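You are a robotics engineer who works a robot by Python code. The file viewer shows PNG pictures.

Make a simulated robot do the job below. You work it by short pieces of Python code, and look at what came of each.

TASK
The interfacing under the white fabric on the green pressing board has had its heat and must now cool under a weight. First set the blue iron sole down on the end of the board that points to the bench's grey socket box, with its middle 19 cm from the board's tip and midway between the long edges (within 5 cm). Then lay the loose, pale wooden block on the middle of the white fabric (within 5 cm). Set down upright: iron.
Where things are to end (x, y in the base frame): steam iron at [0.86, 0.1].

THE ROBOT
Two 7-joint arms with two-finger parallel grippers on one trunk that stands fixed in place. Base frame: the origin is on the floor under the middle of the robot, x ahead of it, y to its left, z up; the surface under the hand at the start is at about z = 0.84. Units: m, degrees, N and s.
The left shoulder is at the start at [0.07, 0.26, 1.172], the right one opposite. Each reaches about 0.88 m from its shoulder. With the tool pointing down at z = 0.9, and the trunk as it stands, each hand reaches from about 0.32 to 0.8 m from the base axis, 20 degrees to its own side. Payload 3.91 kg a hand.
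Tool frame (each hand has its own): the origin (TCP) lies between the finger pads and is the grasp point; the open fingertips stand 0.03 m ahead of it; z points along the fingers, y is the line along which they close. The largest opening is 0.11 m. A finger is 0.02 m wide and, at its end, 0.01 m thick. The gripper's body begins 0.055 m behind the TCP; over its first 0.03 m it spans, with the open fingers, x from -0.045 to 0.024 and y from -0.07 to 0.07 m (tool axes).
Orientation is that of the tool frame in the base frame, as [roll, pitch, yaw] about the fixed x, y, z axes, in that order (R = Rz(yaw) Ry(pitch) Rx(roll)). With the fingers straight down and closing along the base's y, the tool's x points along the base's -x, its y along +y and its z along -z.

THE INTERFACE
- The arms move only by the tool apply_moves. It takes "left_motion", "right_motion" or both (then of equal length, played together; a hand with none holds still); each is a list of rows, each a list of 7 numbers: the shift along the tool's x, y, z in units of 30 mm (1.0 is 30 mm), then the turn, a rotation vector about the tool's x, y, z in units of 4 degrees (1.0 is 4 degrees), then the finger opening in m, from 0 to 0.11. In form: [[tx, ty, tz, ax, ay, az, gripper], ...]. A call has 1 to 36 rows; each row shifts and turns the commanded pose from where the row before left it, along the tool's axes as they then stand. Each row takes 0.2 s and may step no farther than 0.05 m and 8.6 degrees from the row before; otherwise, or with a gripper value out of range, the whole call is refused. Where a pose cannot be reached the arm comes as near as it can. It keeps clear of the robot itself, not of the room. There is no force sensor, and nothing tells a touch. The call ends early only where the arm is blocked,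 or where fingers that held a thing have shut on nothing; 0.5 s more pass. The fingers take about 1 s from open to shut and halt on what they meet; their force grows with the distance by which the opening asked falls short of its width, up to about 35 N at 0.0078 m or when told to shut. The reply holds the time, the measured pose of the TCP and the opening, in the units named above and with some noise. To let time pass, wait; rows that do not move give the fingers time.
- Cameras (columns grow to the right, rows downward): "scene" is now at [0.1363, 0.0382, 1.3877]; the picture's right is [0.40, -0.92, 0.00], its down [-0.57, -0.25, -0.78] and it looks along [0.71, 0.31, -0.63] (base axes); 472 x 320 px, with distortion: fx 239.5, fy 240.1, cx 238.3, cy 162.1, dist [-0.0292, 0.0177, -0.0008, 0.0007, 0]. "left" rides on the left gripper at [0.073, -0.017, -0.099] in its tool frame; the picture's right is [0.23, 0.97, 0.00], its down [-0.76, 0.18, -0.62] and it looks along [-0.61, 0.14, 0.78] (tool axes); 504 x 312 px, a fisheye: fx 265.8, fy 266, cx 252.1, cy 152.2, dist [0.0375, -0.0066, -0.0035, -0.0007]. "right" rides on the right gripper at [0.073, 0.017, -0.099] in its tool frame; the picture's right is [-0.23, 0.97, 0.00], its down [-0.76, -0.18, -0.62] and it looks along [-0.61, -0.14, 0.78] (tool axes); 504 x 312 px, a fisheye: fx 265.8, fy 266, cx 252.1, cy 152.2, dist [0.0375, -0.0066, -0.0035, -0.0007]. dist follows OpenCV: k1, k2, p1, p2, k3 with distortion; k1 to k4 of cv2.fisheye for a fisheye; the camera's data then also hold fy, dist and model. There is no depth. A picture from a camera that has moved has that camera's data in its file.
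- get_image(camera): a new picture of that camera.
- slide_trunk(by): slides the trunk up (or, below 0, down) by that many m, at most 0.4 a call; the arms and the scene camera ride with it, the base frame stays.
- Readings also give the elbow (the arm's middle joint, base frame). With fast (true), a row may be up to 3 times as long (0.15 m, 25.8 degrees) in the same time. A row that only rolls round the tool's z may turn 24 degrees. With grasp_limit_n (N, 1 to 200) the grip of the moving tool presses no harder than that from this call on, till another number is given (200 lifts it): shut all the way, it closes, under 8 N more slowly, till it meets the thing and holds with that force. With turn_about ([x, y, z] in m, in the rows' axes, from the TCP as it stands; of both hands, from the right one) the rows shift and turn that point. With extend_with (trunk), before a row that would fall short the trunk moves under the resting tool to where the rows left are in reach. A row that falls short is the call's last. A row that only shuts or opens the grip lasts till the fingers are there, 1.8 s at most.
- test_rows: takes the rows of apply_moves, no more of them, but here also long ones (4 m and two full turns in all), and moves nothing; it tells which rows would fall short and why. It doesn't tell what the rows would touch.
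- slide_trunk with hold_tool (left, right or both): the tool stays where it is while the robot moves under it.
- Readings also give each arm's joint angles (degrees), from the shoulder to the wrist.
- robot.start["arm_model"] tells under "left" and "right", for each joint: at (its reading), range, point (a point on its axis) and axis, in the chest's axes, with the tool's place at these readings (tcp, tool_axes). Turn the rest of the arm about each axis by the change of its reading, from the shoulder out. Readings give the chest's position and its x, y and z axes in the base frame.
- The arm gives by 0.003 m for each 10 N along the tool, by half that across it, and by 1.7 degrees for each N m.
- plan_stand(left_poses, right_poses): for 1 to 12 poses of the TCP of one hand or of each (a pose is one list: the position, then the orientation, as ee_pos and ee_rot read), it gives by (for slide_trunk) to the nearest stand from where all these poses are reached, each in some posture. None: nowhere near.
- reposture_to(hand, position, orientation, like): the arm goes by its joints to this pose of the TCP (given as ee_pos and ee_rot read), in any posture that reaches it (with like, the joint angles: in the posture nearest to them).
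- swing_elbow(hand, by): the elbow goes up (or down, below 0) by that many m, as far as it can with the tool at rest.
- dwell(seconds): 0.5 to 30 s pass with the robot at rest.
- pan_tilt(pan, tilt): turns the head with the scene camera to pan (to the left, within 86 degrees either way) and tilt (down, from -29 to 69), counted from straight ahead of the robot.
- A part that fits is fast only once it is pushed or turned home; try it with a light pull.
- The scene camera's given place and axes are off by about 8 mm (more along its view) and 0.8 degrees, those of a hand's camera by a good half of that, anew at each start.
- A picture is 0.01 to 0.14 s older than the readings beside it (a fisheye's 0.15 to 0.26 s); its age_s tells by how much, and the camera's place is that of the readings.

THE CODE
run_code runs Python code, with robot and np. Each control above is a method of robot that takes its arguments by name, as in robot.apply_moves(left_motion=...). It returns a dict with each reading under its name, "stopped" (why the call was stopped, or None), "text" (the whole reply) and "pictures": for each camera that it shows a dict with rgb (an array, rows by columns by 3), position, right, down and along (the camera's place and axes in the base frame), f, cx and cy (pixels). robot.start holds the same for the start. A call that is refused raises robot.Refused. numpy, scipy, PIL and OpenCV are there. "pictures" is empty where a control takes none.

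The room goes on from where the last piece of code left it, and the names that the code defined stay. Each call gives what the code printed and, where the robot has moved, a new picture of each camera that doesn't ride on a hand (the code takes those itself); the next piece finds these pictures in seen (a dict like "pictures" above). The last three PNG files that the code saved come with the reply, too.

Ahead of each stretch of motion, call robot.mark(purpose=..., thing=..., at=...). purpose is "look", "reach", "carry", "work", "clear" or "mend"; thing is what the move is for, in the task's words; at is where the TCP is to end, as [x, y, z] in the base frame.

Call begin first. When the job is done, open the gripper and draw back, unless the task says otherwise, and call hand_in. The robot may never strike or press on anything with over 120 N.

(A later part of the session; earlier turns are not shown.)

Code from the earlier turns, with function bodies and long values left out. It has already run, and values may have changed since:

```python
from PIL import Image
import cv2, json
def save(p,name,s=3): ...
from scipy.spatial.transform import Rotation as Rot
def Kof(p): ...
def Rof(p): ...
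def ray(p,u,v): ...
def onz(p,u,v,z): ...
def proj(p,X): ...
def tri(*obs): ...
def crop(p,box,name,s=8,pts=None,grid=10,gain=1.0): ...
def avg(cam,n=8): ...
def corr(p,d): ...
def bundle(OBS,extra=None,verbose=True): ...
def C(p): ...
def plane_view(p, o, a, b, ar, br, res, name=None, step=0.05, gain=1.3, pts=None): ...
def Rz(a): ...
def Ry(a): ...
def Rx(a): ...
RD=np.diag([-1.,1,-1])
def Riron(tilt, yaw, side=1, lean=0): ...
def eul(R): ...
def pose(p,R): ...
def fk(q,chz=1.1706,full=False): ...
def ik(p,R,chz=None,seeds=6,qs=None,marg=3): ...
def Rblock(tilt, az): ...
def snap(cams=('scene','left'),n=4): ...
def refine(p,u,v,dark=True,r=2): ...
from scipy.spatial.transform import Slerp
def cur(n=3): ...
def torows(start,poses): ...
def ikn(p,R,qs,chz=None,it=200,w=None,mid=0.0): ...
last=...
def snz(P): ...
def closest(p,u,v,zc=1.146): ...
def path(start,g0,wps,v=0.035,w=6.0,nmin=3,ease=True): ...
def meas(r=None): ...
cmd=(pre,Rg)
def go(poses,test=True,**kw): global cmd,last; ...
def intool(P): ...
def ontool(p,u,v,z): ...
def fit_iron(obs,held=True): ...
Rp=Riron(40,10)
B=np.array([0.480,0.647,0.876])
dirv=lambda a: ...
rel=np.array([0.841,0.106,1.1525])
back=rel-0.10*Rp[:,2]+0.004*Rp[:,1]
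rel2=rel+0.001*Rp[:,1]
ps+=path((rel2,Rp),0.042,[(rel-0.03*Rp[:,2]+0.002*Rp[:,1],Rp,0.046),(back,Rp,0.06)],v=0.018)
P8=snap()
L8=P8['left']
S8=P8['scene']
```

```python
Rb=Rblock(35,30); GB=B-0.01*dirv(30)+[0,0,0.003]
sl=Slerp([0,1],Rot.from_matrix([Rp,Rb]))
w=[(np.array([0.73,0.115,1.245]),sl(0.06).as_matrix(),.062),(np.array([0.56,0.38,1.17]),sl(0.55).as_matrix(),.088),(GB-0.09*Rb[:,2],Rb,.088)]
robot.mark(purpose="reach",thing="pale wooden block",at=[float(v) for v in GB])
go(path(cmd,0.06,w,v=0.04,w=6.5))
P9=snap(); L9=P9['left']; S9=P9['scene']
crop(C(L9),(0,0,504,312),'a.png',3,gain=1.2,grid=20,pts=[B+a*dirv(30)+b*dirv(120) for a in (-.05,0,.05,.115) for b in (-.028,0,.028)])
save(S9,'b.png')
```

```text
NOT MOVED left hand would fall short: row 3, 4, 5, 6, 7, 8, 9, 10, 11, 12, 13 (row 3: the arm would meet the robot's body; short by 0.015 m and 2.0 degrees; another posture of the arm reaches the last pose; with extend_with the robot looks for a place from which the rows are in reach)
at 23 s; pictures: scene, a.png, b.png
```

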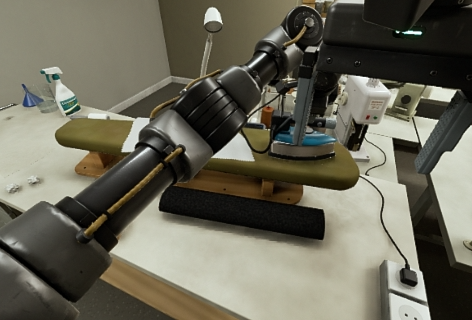

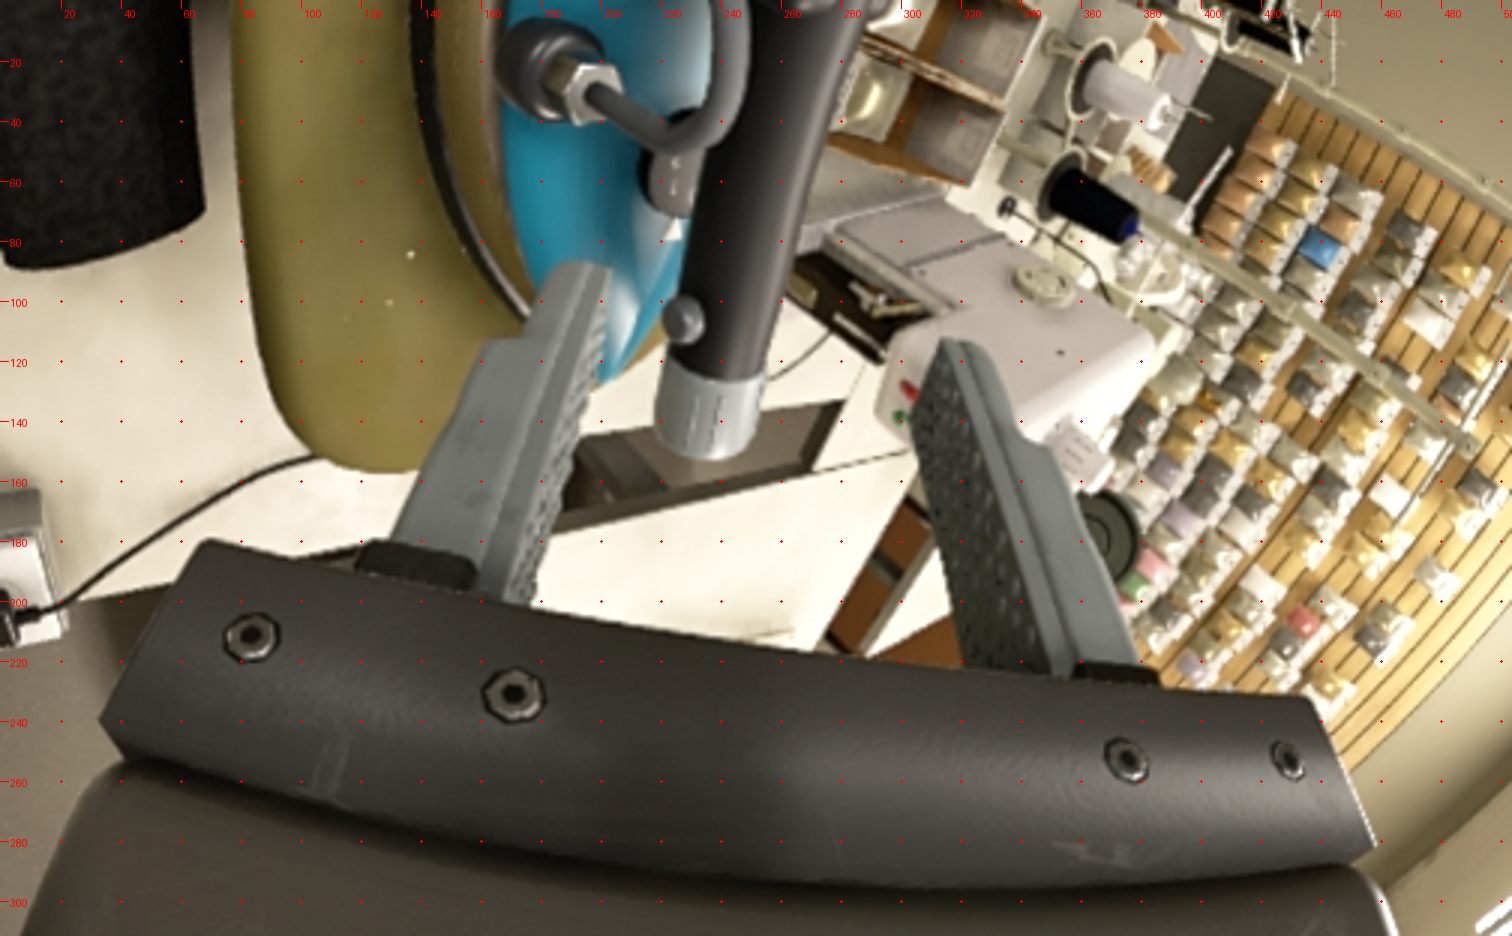

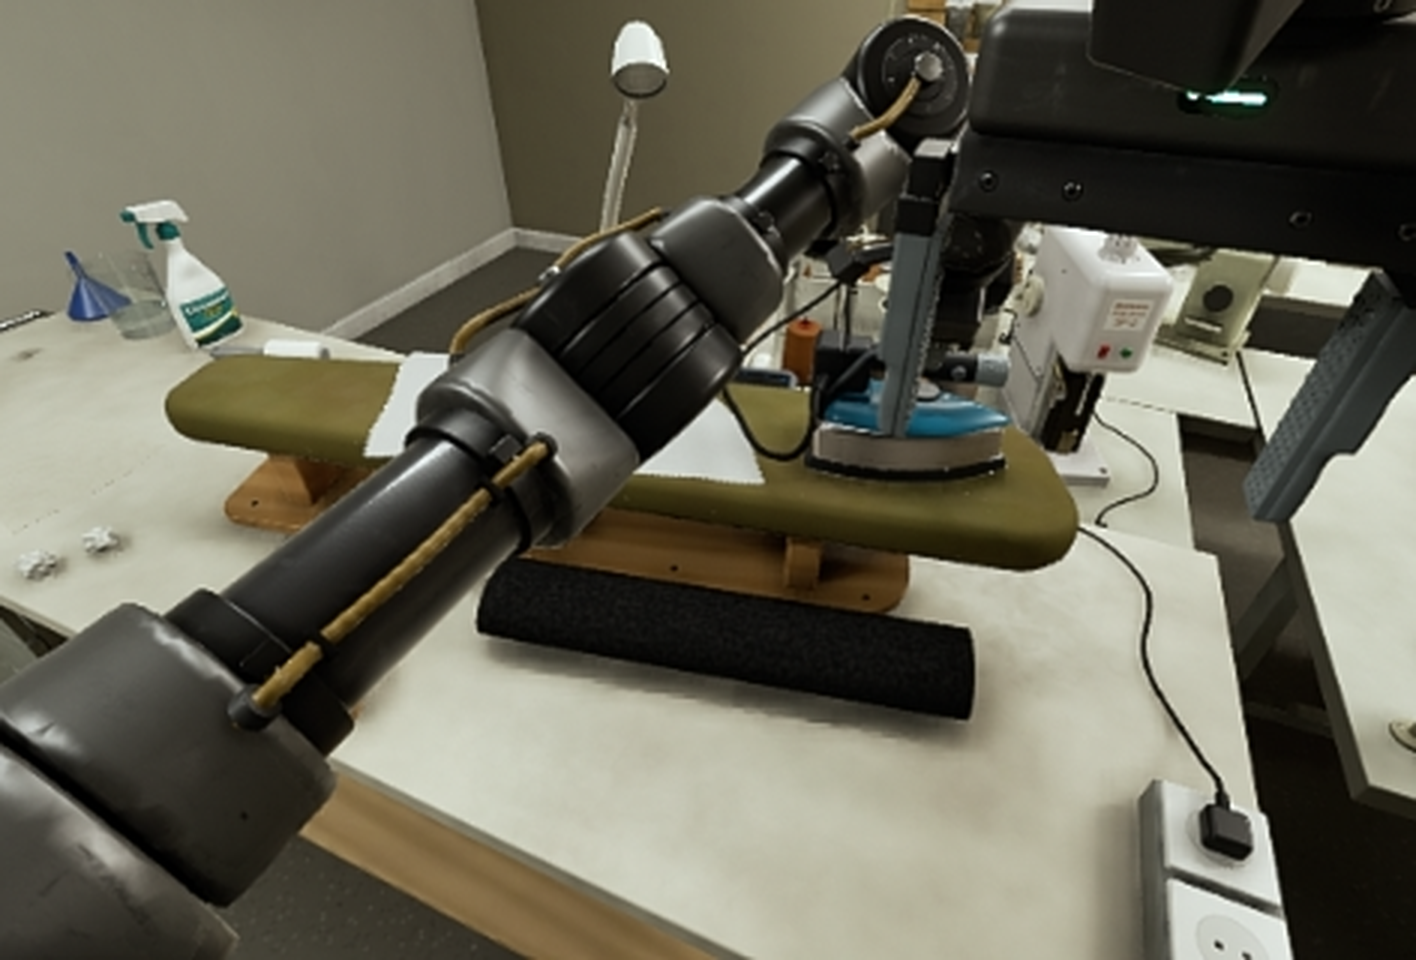

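```python
def Rgen(tilt,az,roll): return Rz(az)@Ry(-tilt)@Rz(roll)@RD
cands={}
for i,(p1,o1,p2,o2) in enumerate([
 ([0.73,0.115,1.24],(50,5,-88),[0.58,0.38,1.17],(45,12,-40)),
 ([0.735,0.115,1.24],(48,0,-85),[0.60,0.36,1.17],(42,5,-35)),
 ([0.74,0.11,1.235],(45,0,-88),[0.60,0.36,1.17],(42,0,-50)),
 ([0.74,0.11,1.24],(52,8,-90),[0.60,0.38,1.17],(50,15,-50)),
 ([0.74,0.11,1.23],(42,2,-82),[0.58,0.38,1.15],(38,10,-35))]):
    w=[(np.array(p1),Rgen(*o1),.062),(np.array(p2),Rgen(*o2),.088),(GB-0.09*Rb[:,2],Rb,.088)]
    ps=path(cmd,0.06,w,v=0.04,w=6.5); cands[i]=ps
    Rq=Rblock(35,60); PB=np.array([0.76,0.512,1.066])-0.01*dirv(60)
    rest=[(GB,Rb,.085),(GB+[-0.03,-0.02,0.22],Rb,.09),(PB+[0,0,.04],Rq,.09),(PB,Rq,.09)]
    print(i,len(ps),robot.test_rows(left_motion=torows(cmd,ps+rest))['text'])
```

```text
0 26 left hand would fall short: row 4, 5, 6, 7, 8, 9, 10, 11, 12, 13, 14, 15, 16, 17, 18, 19, 20, 21, 22, 23, 24, 25, 26, 27, 28, 29 (row 4: the arm would meet the robot's body; short by 0.016 m and 3.0 degrees; another posture of the arm reaches the last pose; with extend_with the robot looks for a place from which the rows are in reach)
1 27 left hand would fall short: row 13, 14, 15, 16, 17, 18, 19, 20, 21, 22, 23, 24, 25, 26, 27, 28, 29, 30, 31 (row 13: the arm would meet the robot's body; short by 0.037 m and 6.0 degrees; another posture of the arm reaches the last pose; with extend_with the robot looks for a place from which the rows are in reach)
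2 28 left hand would fall short: row 11, 12, 13, 14, 15 (row 11: joint 6 at its end (1 is at the shoulder); short by 0.019 m and 2.0 degrees; another posture of the arm reaches the last pose; with extend_with the robot looks for a place from which the rows are in reach)
3 27 every row is in reach
4 25 left hand would fall short: row 8, 9, 10, 11, 12, 13, 14, 15, 16, 17, 18, 19, 20, 21, 22, 23, 24, 25, 26, 27, 28, 29 (row 8: joint 6 at its end (1 is at the shoulder); short by 0.007 m and 1.0 degrees; another posture of the arm reaches the last pose; with extend_with the robot looks for a place from which the rows are in reach)
at 23 s; pictures: scene
```

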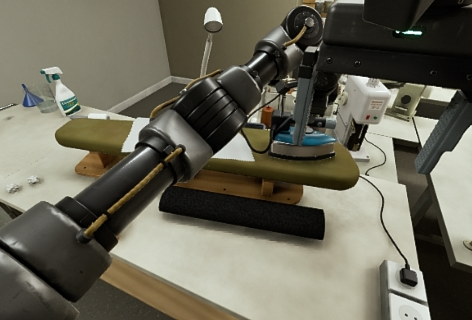

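```python
ok=[]
for t1,t2 in [(47,43),(50,47),(52,50)]:
    w=[(np.array([0.745,0.115,1.235]),Rgen(t1,6,-90),.062),(np.array([0.62,0.40,1.16]),Rgen(t2,15,-50),.088),(GB-0.09*Rb[:,2],Rb,.088)]
    ps=path(cmd,0.06,w,v=0.04,w=6.5)
    t=robot.test_rows(left_motion=torows(cmd,ps+rest))['text']; print(t1,t2,t[:150]); ok.append(('every row' in t,ps))
pick=ok[1] if ok[0][0] and ok[1][0] else ok[2]
if pick[0]:
    go(pick[1])
    P9=snap(); L9=P9['left']; S9=P9['scene']
    crop(C(L9),(0,0,504,312),'a.png',3,gain=1.2,grid=20,pts=[B+a*dirv(30)+b*dirv(120) for a in (-.05,0,.05,.115) for b in (-.028,0,.028)])
    save(S9,'b.png')
```

```text
47 43 every row is in reach
50 47 every row is in reach
52 50 every row is in reach
27 rows; stopped None pos [0.4275 0.6185 0.9504] err mm [ 0.9  2.3 -2.3] rot err [ 0.1  -0.17 -0.1 ] gap 0.0889 q [23.4, 2.9, 60.7, 110.8, -0.9, -94.9, -33.2] chest 1.3014
at 30 s; pictures: scene, a.png, b.png
```

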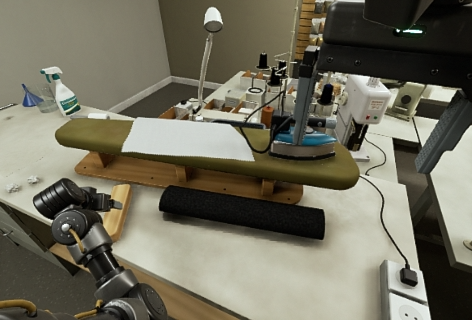

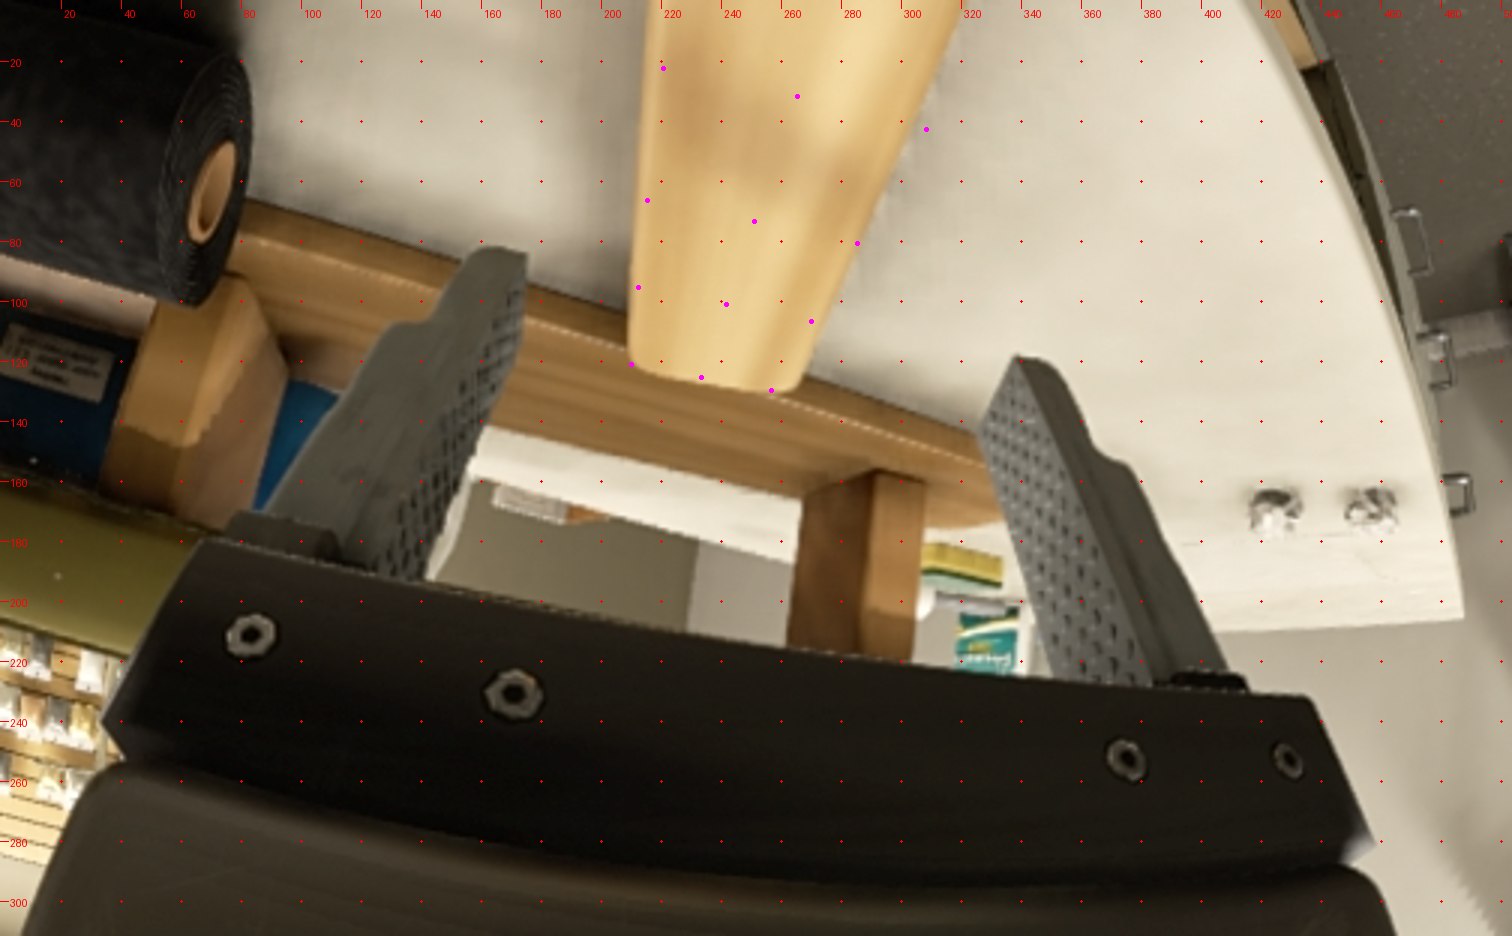

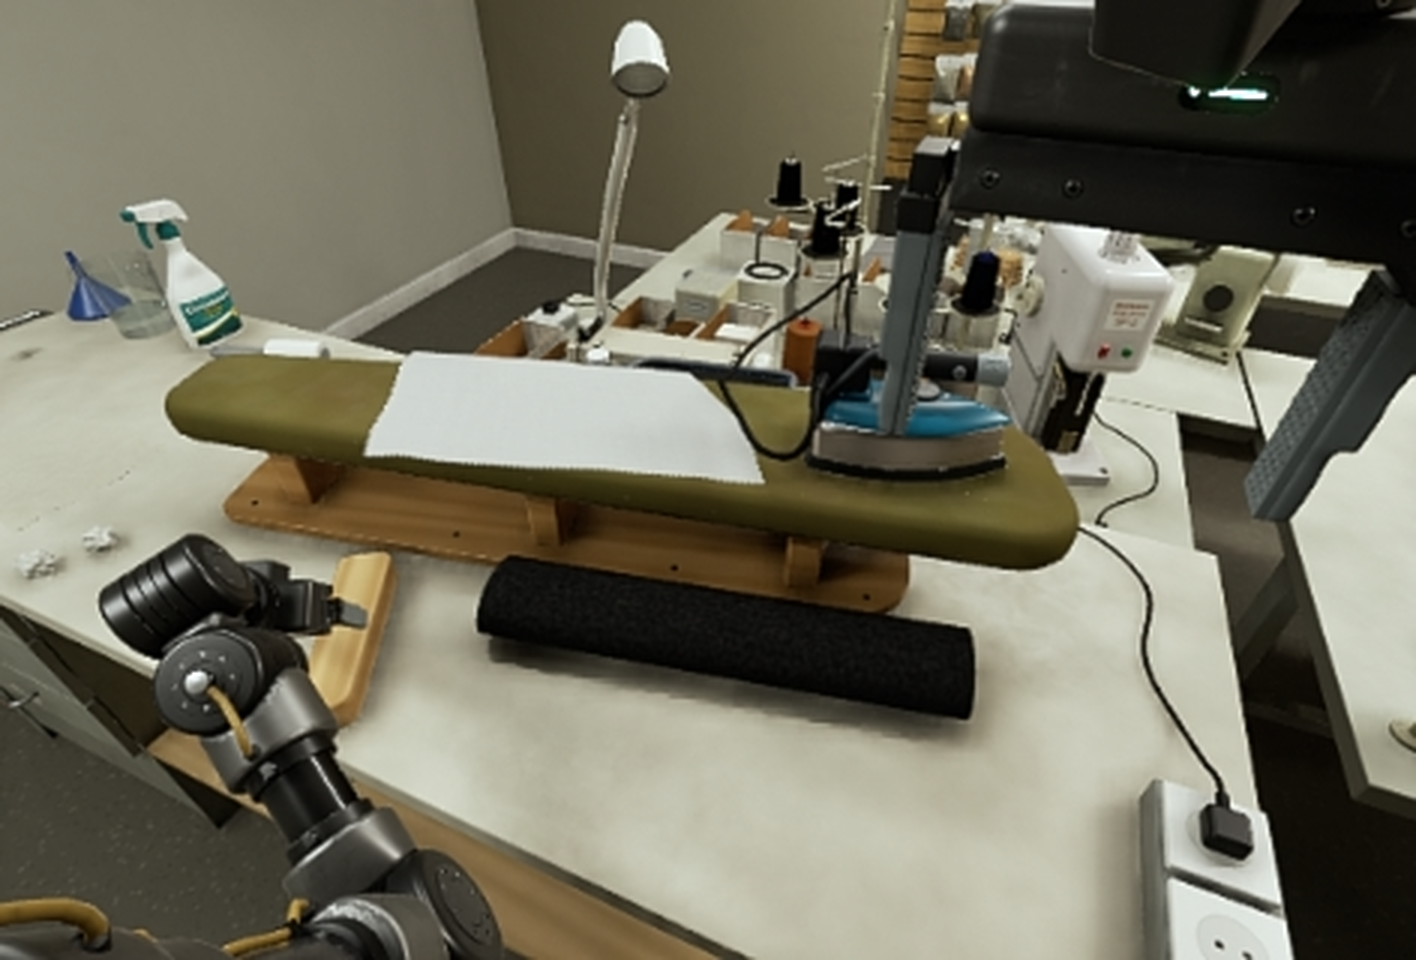

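```python
print(last['left_elbow'])
for z in (0.874,0.878):
    for uv in [(215.5,0),(212,45),(209.5,100),(318.5,0),(297,55),(272,110),(236,127.5)]:
        P=onz(C(L9),*uv,z)-B; print(z,uv,round(P@dirv(30),4),round(P@dirv(120),4))
im=np.array(plane_view(C(S9),(0,0,1.028),(0,1,0),(1,0,0),(0.9,-0.15),(1.02,0.55),0.001,'a.png',pts=[(0.1,0.86),(0.512,0.76)]))
poly=[(121,151.8),(140,152.5),(170,155.5),(200,156.3),(230,158.7),(254.8,160.7),(250,147),(245,138.5),(230,123.8),(190,121.3),(160,118.5),(136,117),(132,123),(129,134)]
Q=np.array([onz(C(S9),u,v,1.027)[:2] for u,v in poly],np.float32); m=cv2.moments(Q); print(Q.round(3),m['m10']/m['m00'],m['m01']/m['m00'],cv2.minAreaRect(Q))
for az in (-50,-40,-30,55,62,68):
    Rq=Rblock(35,az); PB=np.array([0.76,0.512,1.066])-0.01*dirv(az)
    a=[(GB,Rb,.088)]
    b=path((GB,Rb),0,[(GB+[-0.012,-0.008,0.06],Rb,0.),(GB+[-0.02,-0.03,0.2],Rb,0.),(np.array([0.6,0.56,1.125]),Rblock(35,(30+az)/2),0.),(PB+[0,0,.03],Rq,0.)],v=0.036)
    print(az,len(b),robot.test_rows(left_motion=torows(cmd,a+b+[(PB,Rq,0),(PB-0.1*Rq[:,2],Rq,.09)]))['text'][:220])
```

```text
[0.2338, 0.3045, 0.9597]
0.874 (215.5, 0) -0.0658 -0.0329
0.874 (212, 45) -0.023 -0.0323
0.874 (209.5, 100) 0.0647 -0.0306
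0.874 (318.5, 0) -0.0837 0.0213
0.874 (297, 55) -0.0324 0.0263
0.874 (272, 110) 0.06 0.0322
0.874 (236, 127.5) 0.1257 0.0041
0.878 (215.5, 0) -0.0696 -0.0323
0.878 (212, 45) -0.0282 -0.0318
0.878 (209.5, 100) 0.0565 -0.0301
0.878 (318.5, 0) -0.0868 0.02
0.878 (297, 55) -0.0372 0.0249
0.878 (272, 110) 0.0519 0.0306
0.878 (236, 127.5) 0.1154 0.0034
[[0.598 0.668]
 [0.621 0.605]
 [0.647 0.501]
 [0.683 0.406]
 [0.711 0.309]
 [0.733 0.23 ]
 [0.799 0.272]
 [0.842 0.308]
 [0.919 0.404]
 [0.872 0.563]
 [0.843 0.692]
 [0.814 0.794]
 [0.768 0.774]
 [0.698 0.725]] 0.764668958421439 0.520877602779055 ((0.7706519961357117, 0.5113205909729004), (0.24294811487197876, 0.5186545252799988), 16.356277465820312)
-50 26 left hand would fall short: row 26, 27, 28, 29 (row 26: the arm is stretched; short by 0.005 m and 1.0 degrees; no clear posture reaches the last pose from here; it does with the tool turned by [27.0, 0.0, 12.0] degrees 
-40 24 every row is in reach
-30 22 every row is in reach
55 21 every row is in reach
62 21 every row is in reach
68 21 every row is in reach
at 30 s; pictures: scene, a.png
```

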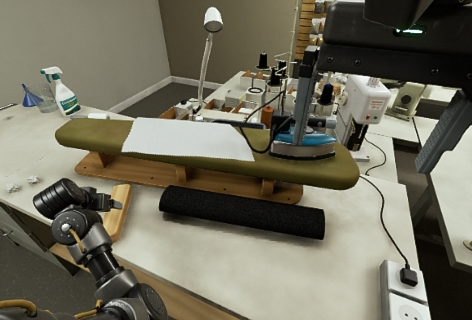

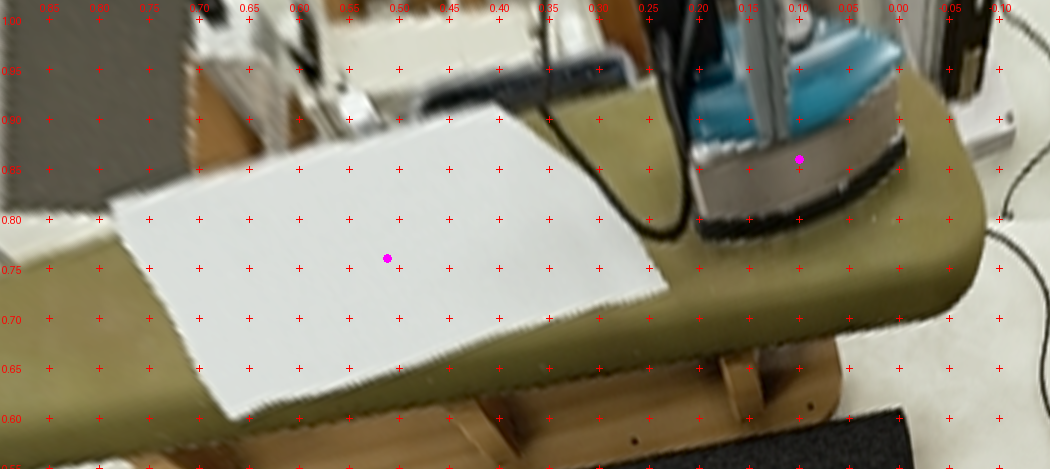

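```python
B2=B+0.005*dirv(32)-0.0025*dirv(122); Rb2=Rblock(35,32); GB=B2-0.01*dirv(32); GB[2]=0.881
robot.mark(purpose="reach",thing="pale wooden block",at=[float(v) for v in GB])
ps=path(cmd,0.088,[(GB,Rb2,0.084)],v=0.018)+[(GB,Rb2,0.0)]
go(ps); print(last['left_elbow'])
P10=snap(); L10=P10['left']; S10=P10['scene']
save(L10,'a.png',2); crop(S10,(20,150,200,290),'b.png',7,gain=1.4)
FM=np.array([0.766,0.515,1.066])
for az in (62,66,70,74,78):
    Rq=Rblock(35,az); PB=FM-0.006*dirv(az)
    b=path((GB,Rb2),0,[(GB+[-0.015,-0.010,0.06],Rb2,0.),(GB+[-0.025,-0.03,0.2],Rb2,0.),(np.array([0.6,0.56,1.125]),Rblock(35,(32+az)/2),0.),(PB+[0,0,.025],Rq,0.)],v=0.036)
    print(az,len(b),robot.test_rows(left_motion=torows(cmd,b+[(PB-[0,0,.004],Rq,0),(PB-0.1*Rq[:,2],Rq,.09)]))['text'][:220])
```

```text
8 rows; stopped None pos [0.4774 0.6423 0.8795] err mm [ 0.3  0.1 -1.5] rot err [-0.18  0.13  0.04] gap 0.0596 q [22.6, 6.1, 56.1, 92.0, 1.1, -78.0, -28.3] chest 1.3014
[0.2307, 0.3283, 0.963]
62 21 every row is in reach
66 21 every row is in reach
70 21 left hand would fall short: row 20, 21, 22, 23 (row 20: joint 3, 7 at its end (1 is at the shoulder); short by 0.015 m and 2.0 degrees; another posture of the arm reaches the last pose; with extend_with the robot looks f
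74 21 every row is in reach
78 21 left hand would fall short: row 14, 15, 16, 19, 20, 21, 22, 23 (row 14: joint 5, 7 at its end (1 is at the shoulder); short by 0.031 m and 5.0 degrees; another posture of the arm reaches the last pose; with extend_with t
at 32 s; pictures: scene, a.png, b.png
```

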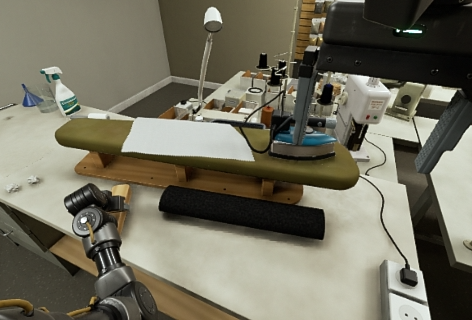

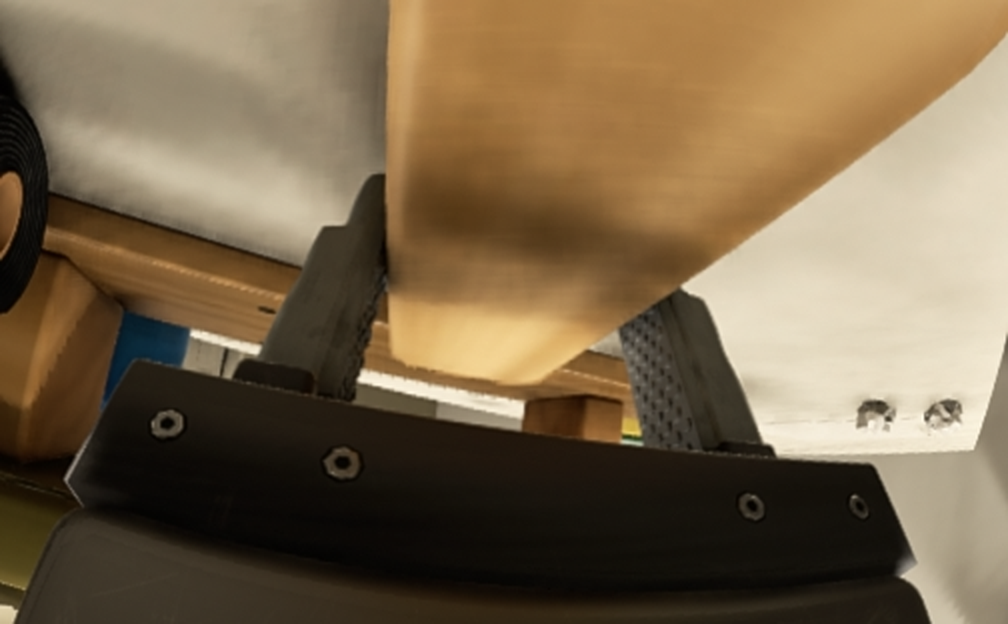

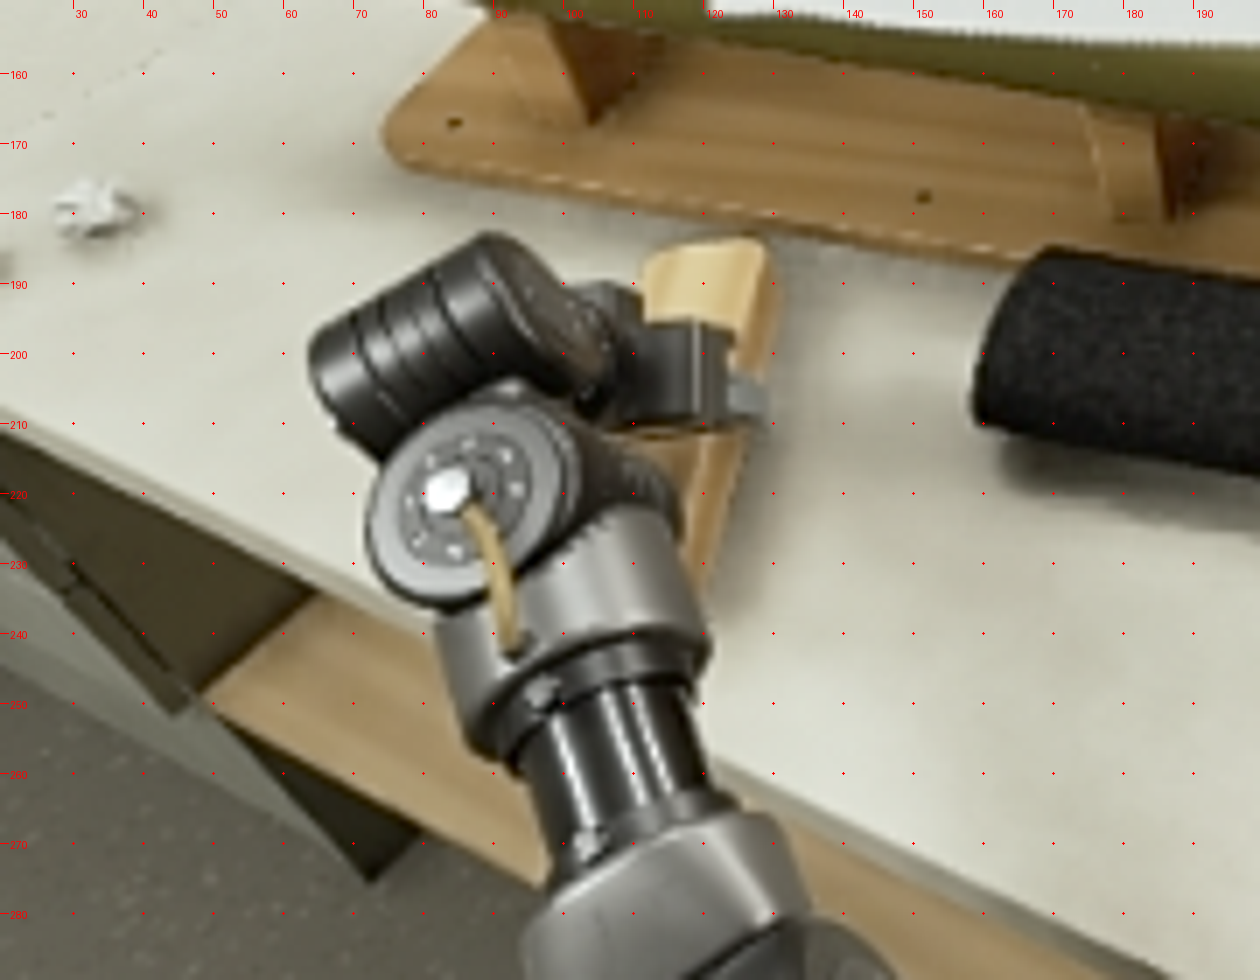

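```python
az=64; Rq=Rblock(35,az); PB=FM-0.006*dirv(az)
robot.mark(purpose="carry",thing="pale wooden block",at=[float(v) for v in PB])
b=path(cmd,0,[(GB+[-0.015,-0.010,0.06],Rb2,0.),(GB+[-0.025,-0.03,0.2],Rb2,0.),(np.array([0.6,0.56,1.125]),Rblock(35,(32+az)/2),0.),(PB+[0,0,.025],Rq,0.)],v=0.036)
t=robot.test_rows(left_motion=torows(cmd,b+[(PB-[0,0,.004],Rq,0),(PB-0.1*Rq[:,2],Rq,.09)]))['text']; print(t)
if 'every row' in t:
    go(b); print(last['left_elbow'])
    P11=snap(); L11=P11['left']; S11=P11['scene']
    Image.fromarray(np.vstack([L10['rgb'],L11['rgb']])).resize((1008,1248),Image.BICUBIC).save('a.png')
    crop(S11,(100,60,280,180),'b.png',8,gain=1.2)
```

```text
every row is in reach
21 rows; stopped None pos [0.7637 0.5079 1.0873] err mm [ 0.3 -1.7 -3.7] rot err [ 0.31 -0.06 -0.04] gap 0.0593 q [88.1, 17.7, -55.5, 4.8, -50.6, -55.8, 111.1] chest 1.3012
[0.4379, 0.3523, 1.3086]
at 40 s; pictures: scene, a.png, b.png
```

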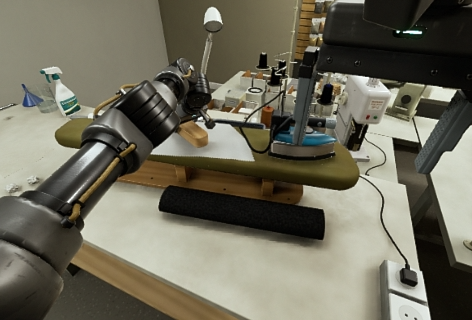

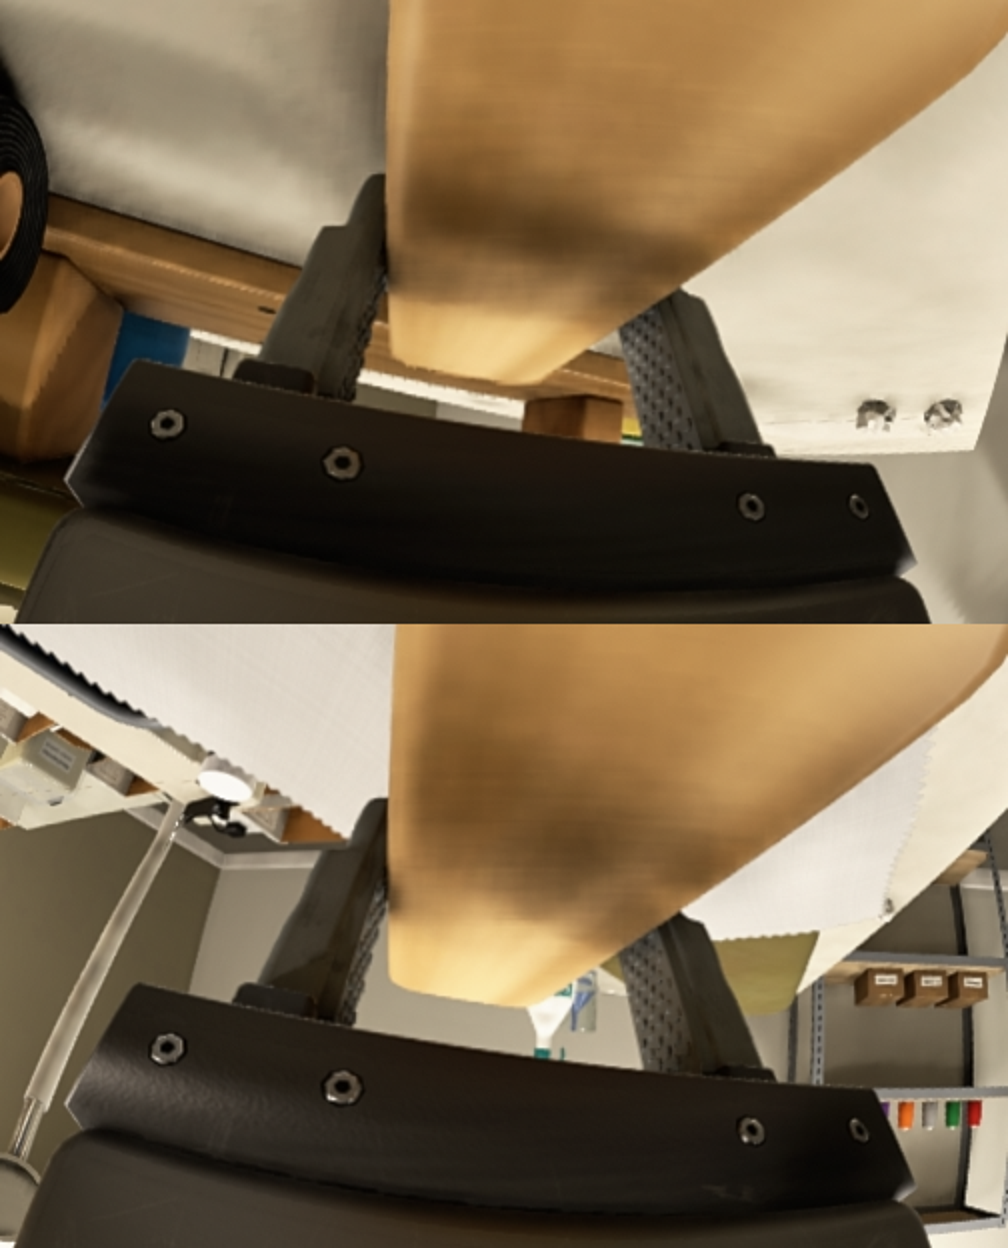

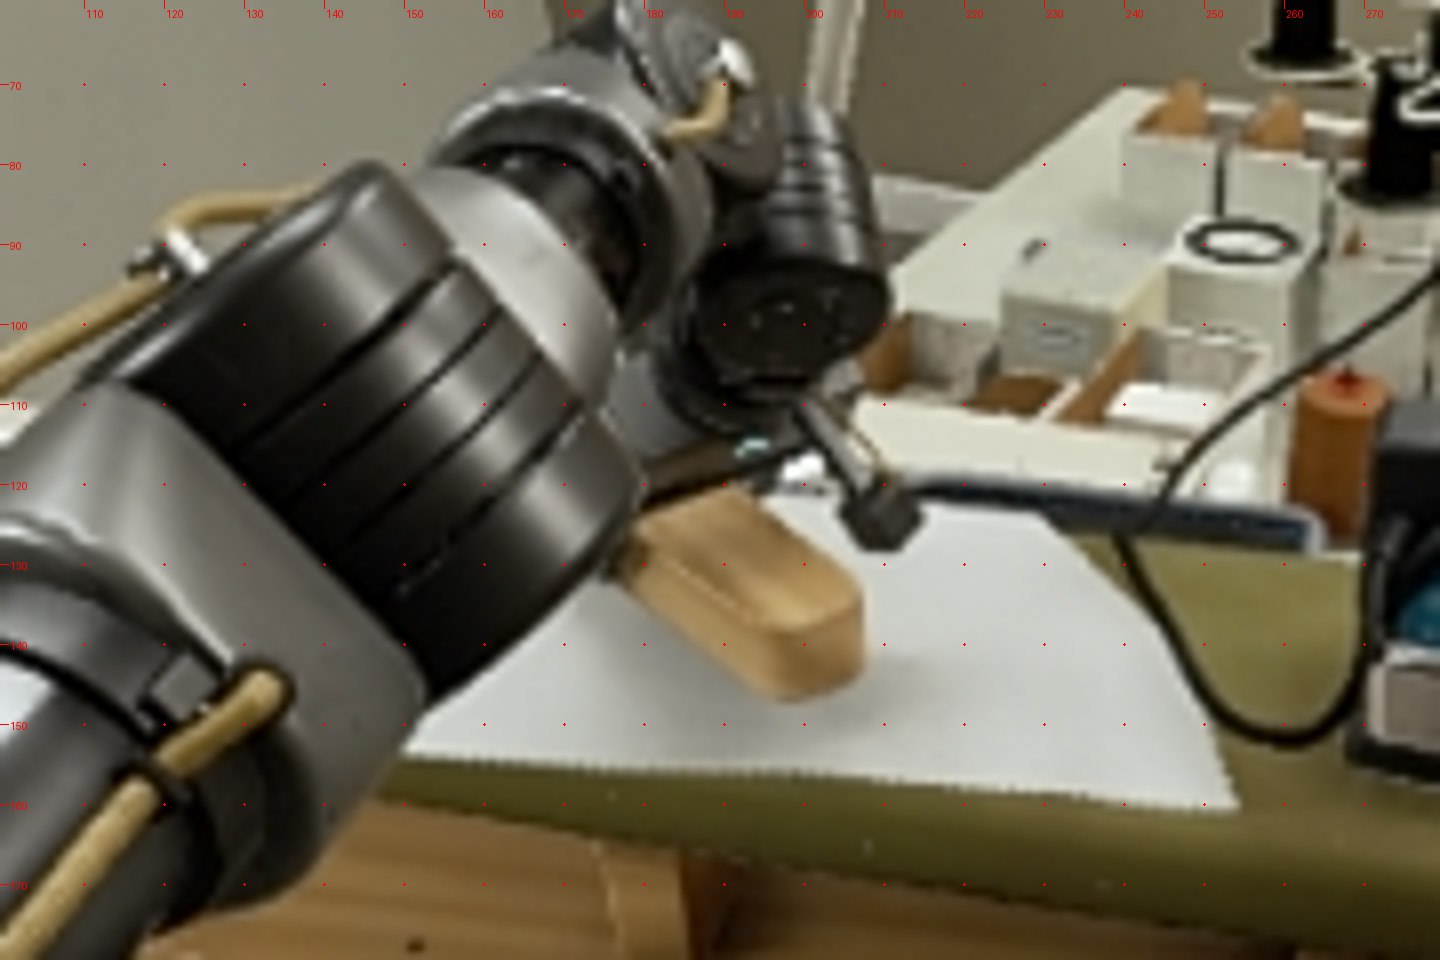

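```python
go(path(cmd,0,[(PB,Rq,0.)],v=0.008))
P12=snap(); L12=P12['left']; S12=P12['scene']
Image.fromarray(np.vstack([L11['rgb'],L12['rgb']])).resize((1008,1248),Image.BICUBIC).save('a.png')
crop(S12,(100,60,280,180),'b.png',8,gain=1.2)
```

```text
5 rows; stopped None pos [0.7629 0.5104 1.0647] err mm [-0.5  0.8 -1.3] rot err [0.04 0.07 0.16] gap 0.0593 q [82.8, 20.6, -48.5, 13.3, -47.5, -62.0, 109.0] chest 1.3013
at 42 s; pictures: scene, a.png, b.png
```

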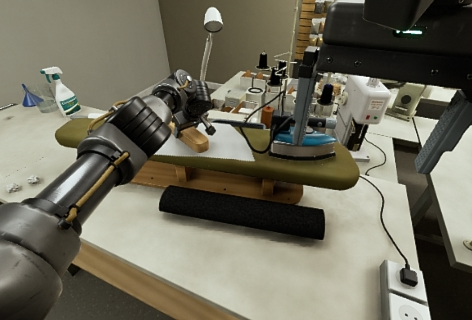

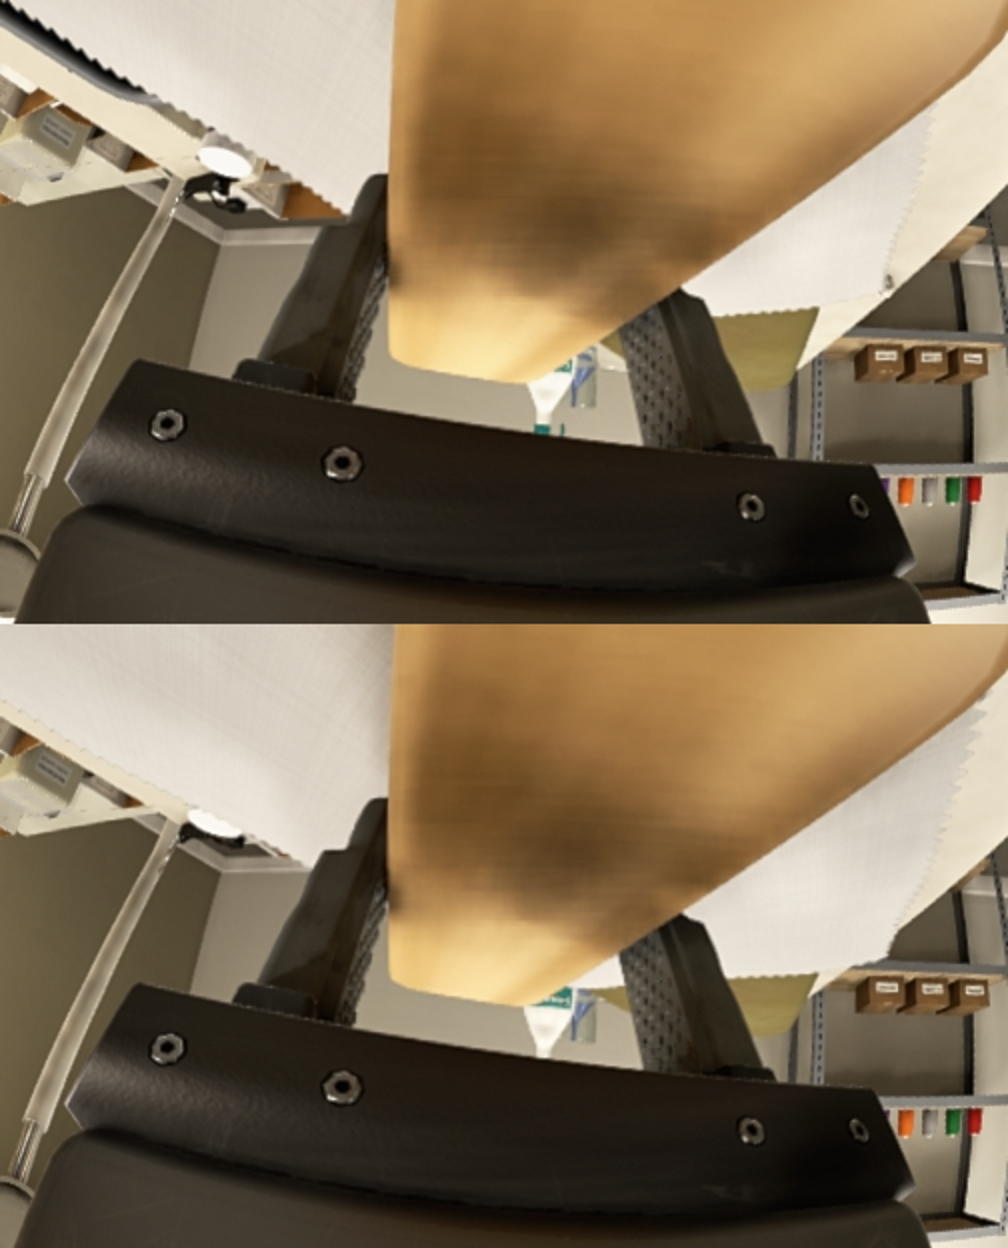

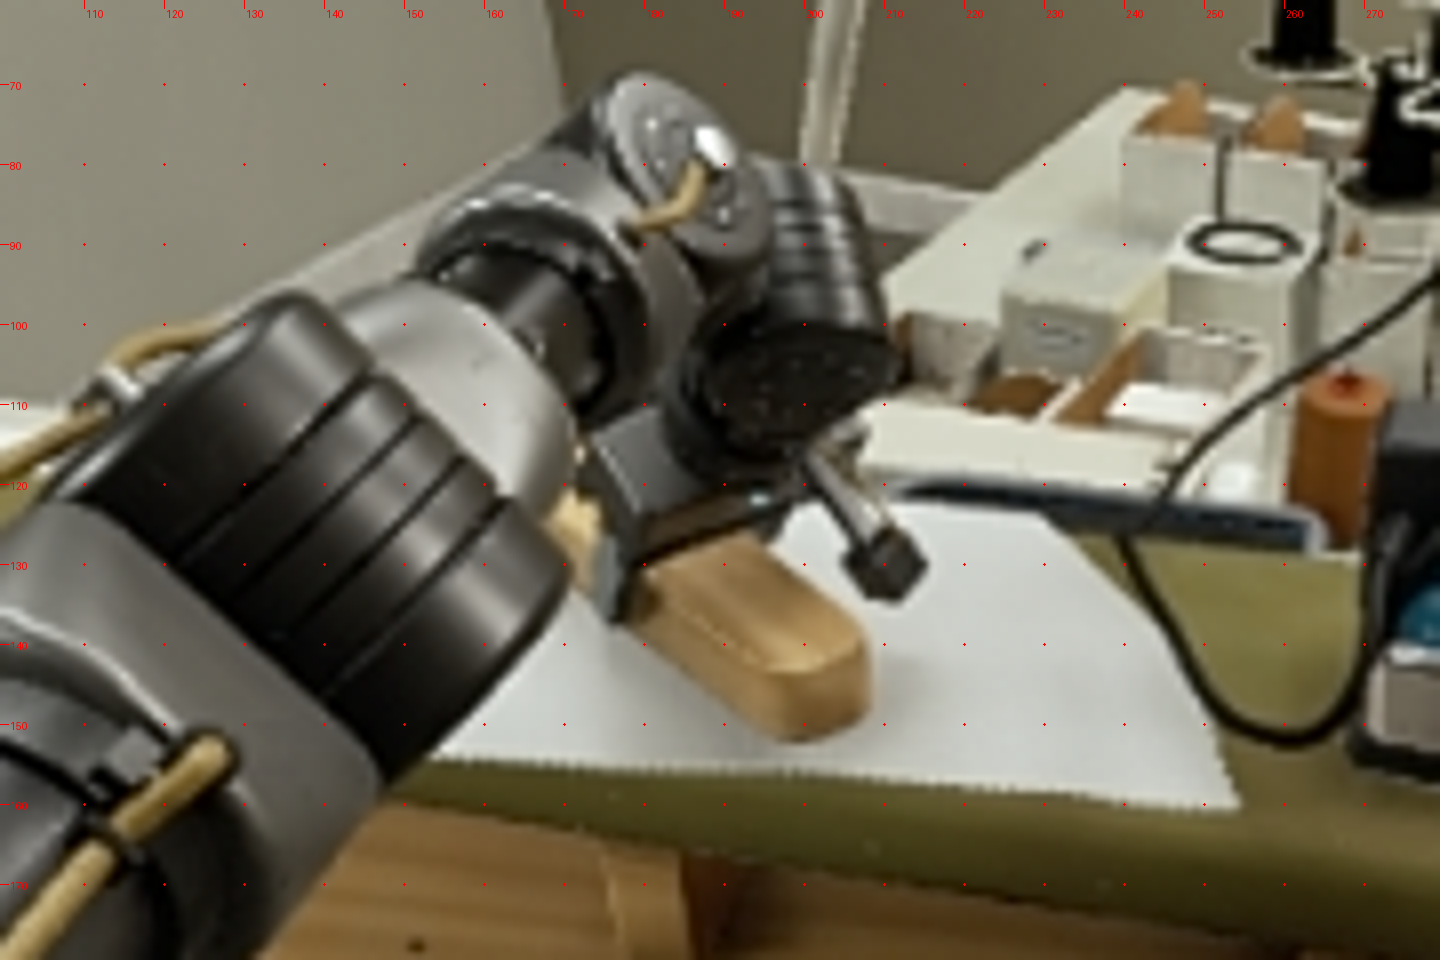

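```python
D0=PB-[0,0,0.002]
opts=[]
for end,Re in [([0.57,0.56,1.21],Rblock(45,40)),([0.60,0.55,1.20],Rblock(45,45)),([0.62,0.50,1.20],Rblock(45,50)),([0.68,0.45,1.19],Rblock(38,60))]:
    ps=[(D0,Rq,0.0),(D0,Rq,0.0),(D0,Rq,0.085)]+path((D0,Rq),0.085,[(D0+[-0.015,-0.02,0.07],Rq,0.095),(np.array(end),Re,0.11)],v=0.035)
    t=robot.test_rows(left_motion=torows(cmd,ps))['text']; print(end,t[:200])
    if 'every row' in t: opts.append((end,ps))
end,ps=opts[0]
robot.mark(purpose="clear",thing="pale wooden block",at=end)
go(ps)
P13=snap(('scene','left','right')); L13=P13['left']; S13=P13['scene']
save(L13,'a.png',3); save(S13,'b.png',3)
ims=[np.array(plane_view(C(p),(0,0,1.028),(0,1,0),(1,0,0),(0.9,-0.15),(1.02,0.55),0.001,pts=[(0.1,0.86),(0.515,0.767)])) for p in (S13,L13)]
Image.fromarray(np.vstack(ims)).save('c.png')
```

```text
[0.57, 0.56, 1.21] left hand would fall short: row 14 (row 14: the arm would meet the robot's body; short by 0.009 m and 1.0 degrees; another posture of the arm reaches the last pose; with extend_with the robot looks fo
[0.6, 0.55, 1.2] every row is in reach
[0.62, 0.5, 1.2] every row is in reach
[0.68, 0.45, 1.19] left hand would fall short: row 10 (row 10: joint 6 at its end (1 is at the shoulder); short by 0.007 m and 0.0 degrees; another posture of the arm reaches the last pose; with extend_with the robot lo
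13 rows; stopped None pos [0.5987 0.5508 1.1985] err mm [-1.3  0.8 -1.5] rot err [ 0.04 -0.24  0.06] gap 0.1076 q [51.6, 14.9, 31.9, 100.3, -57.4, -115.0, 52.6] chest 1.3011
at 46 s; pictures: scene, a.png, b.png, c.png
```

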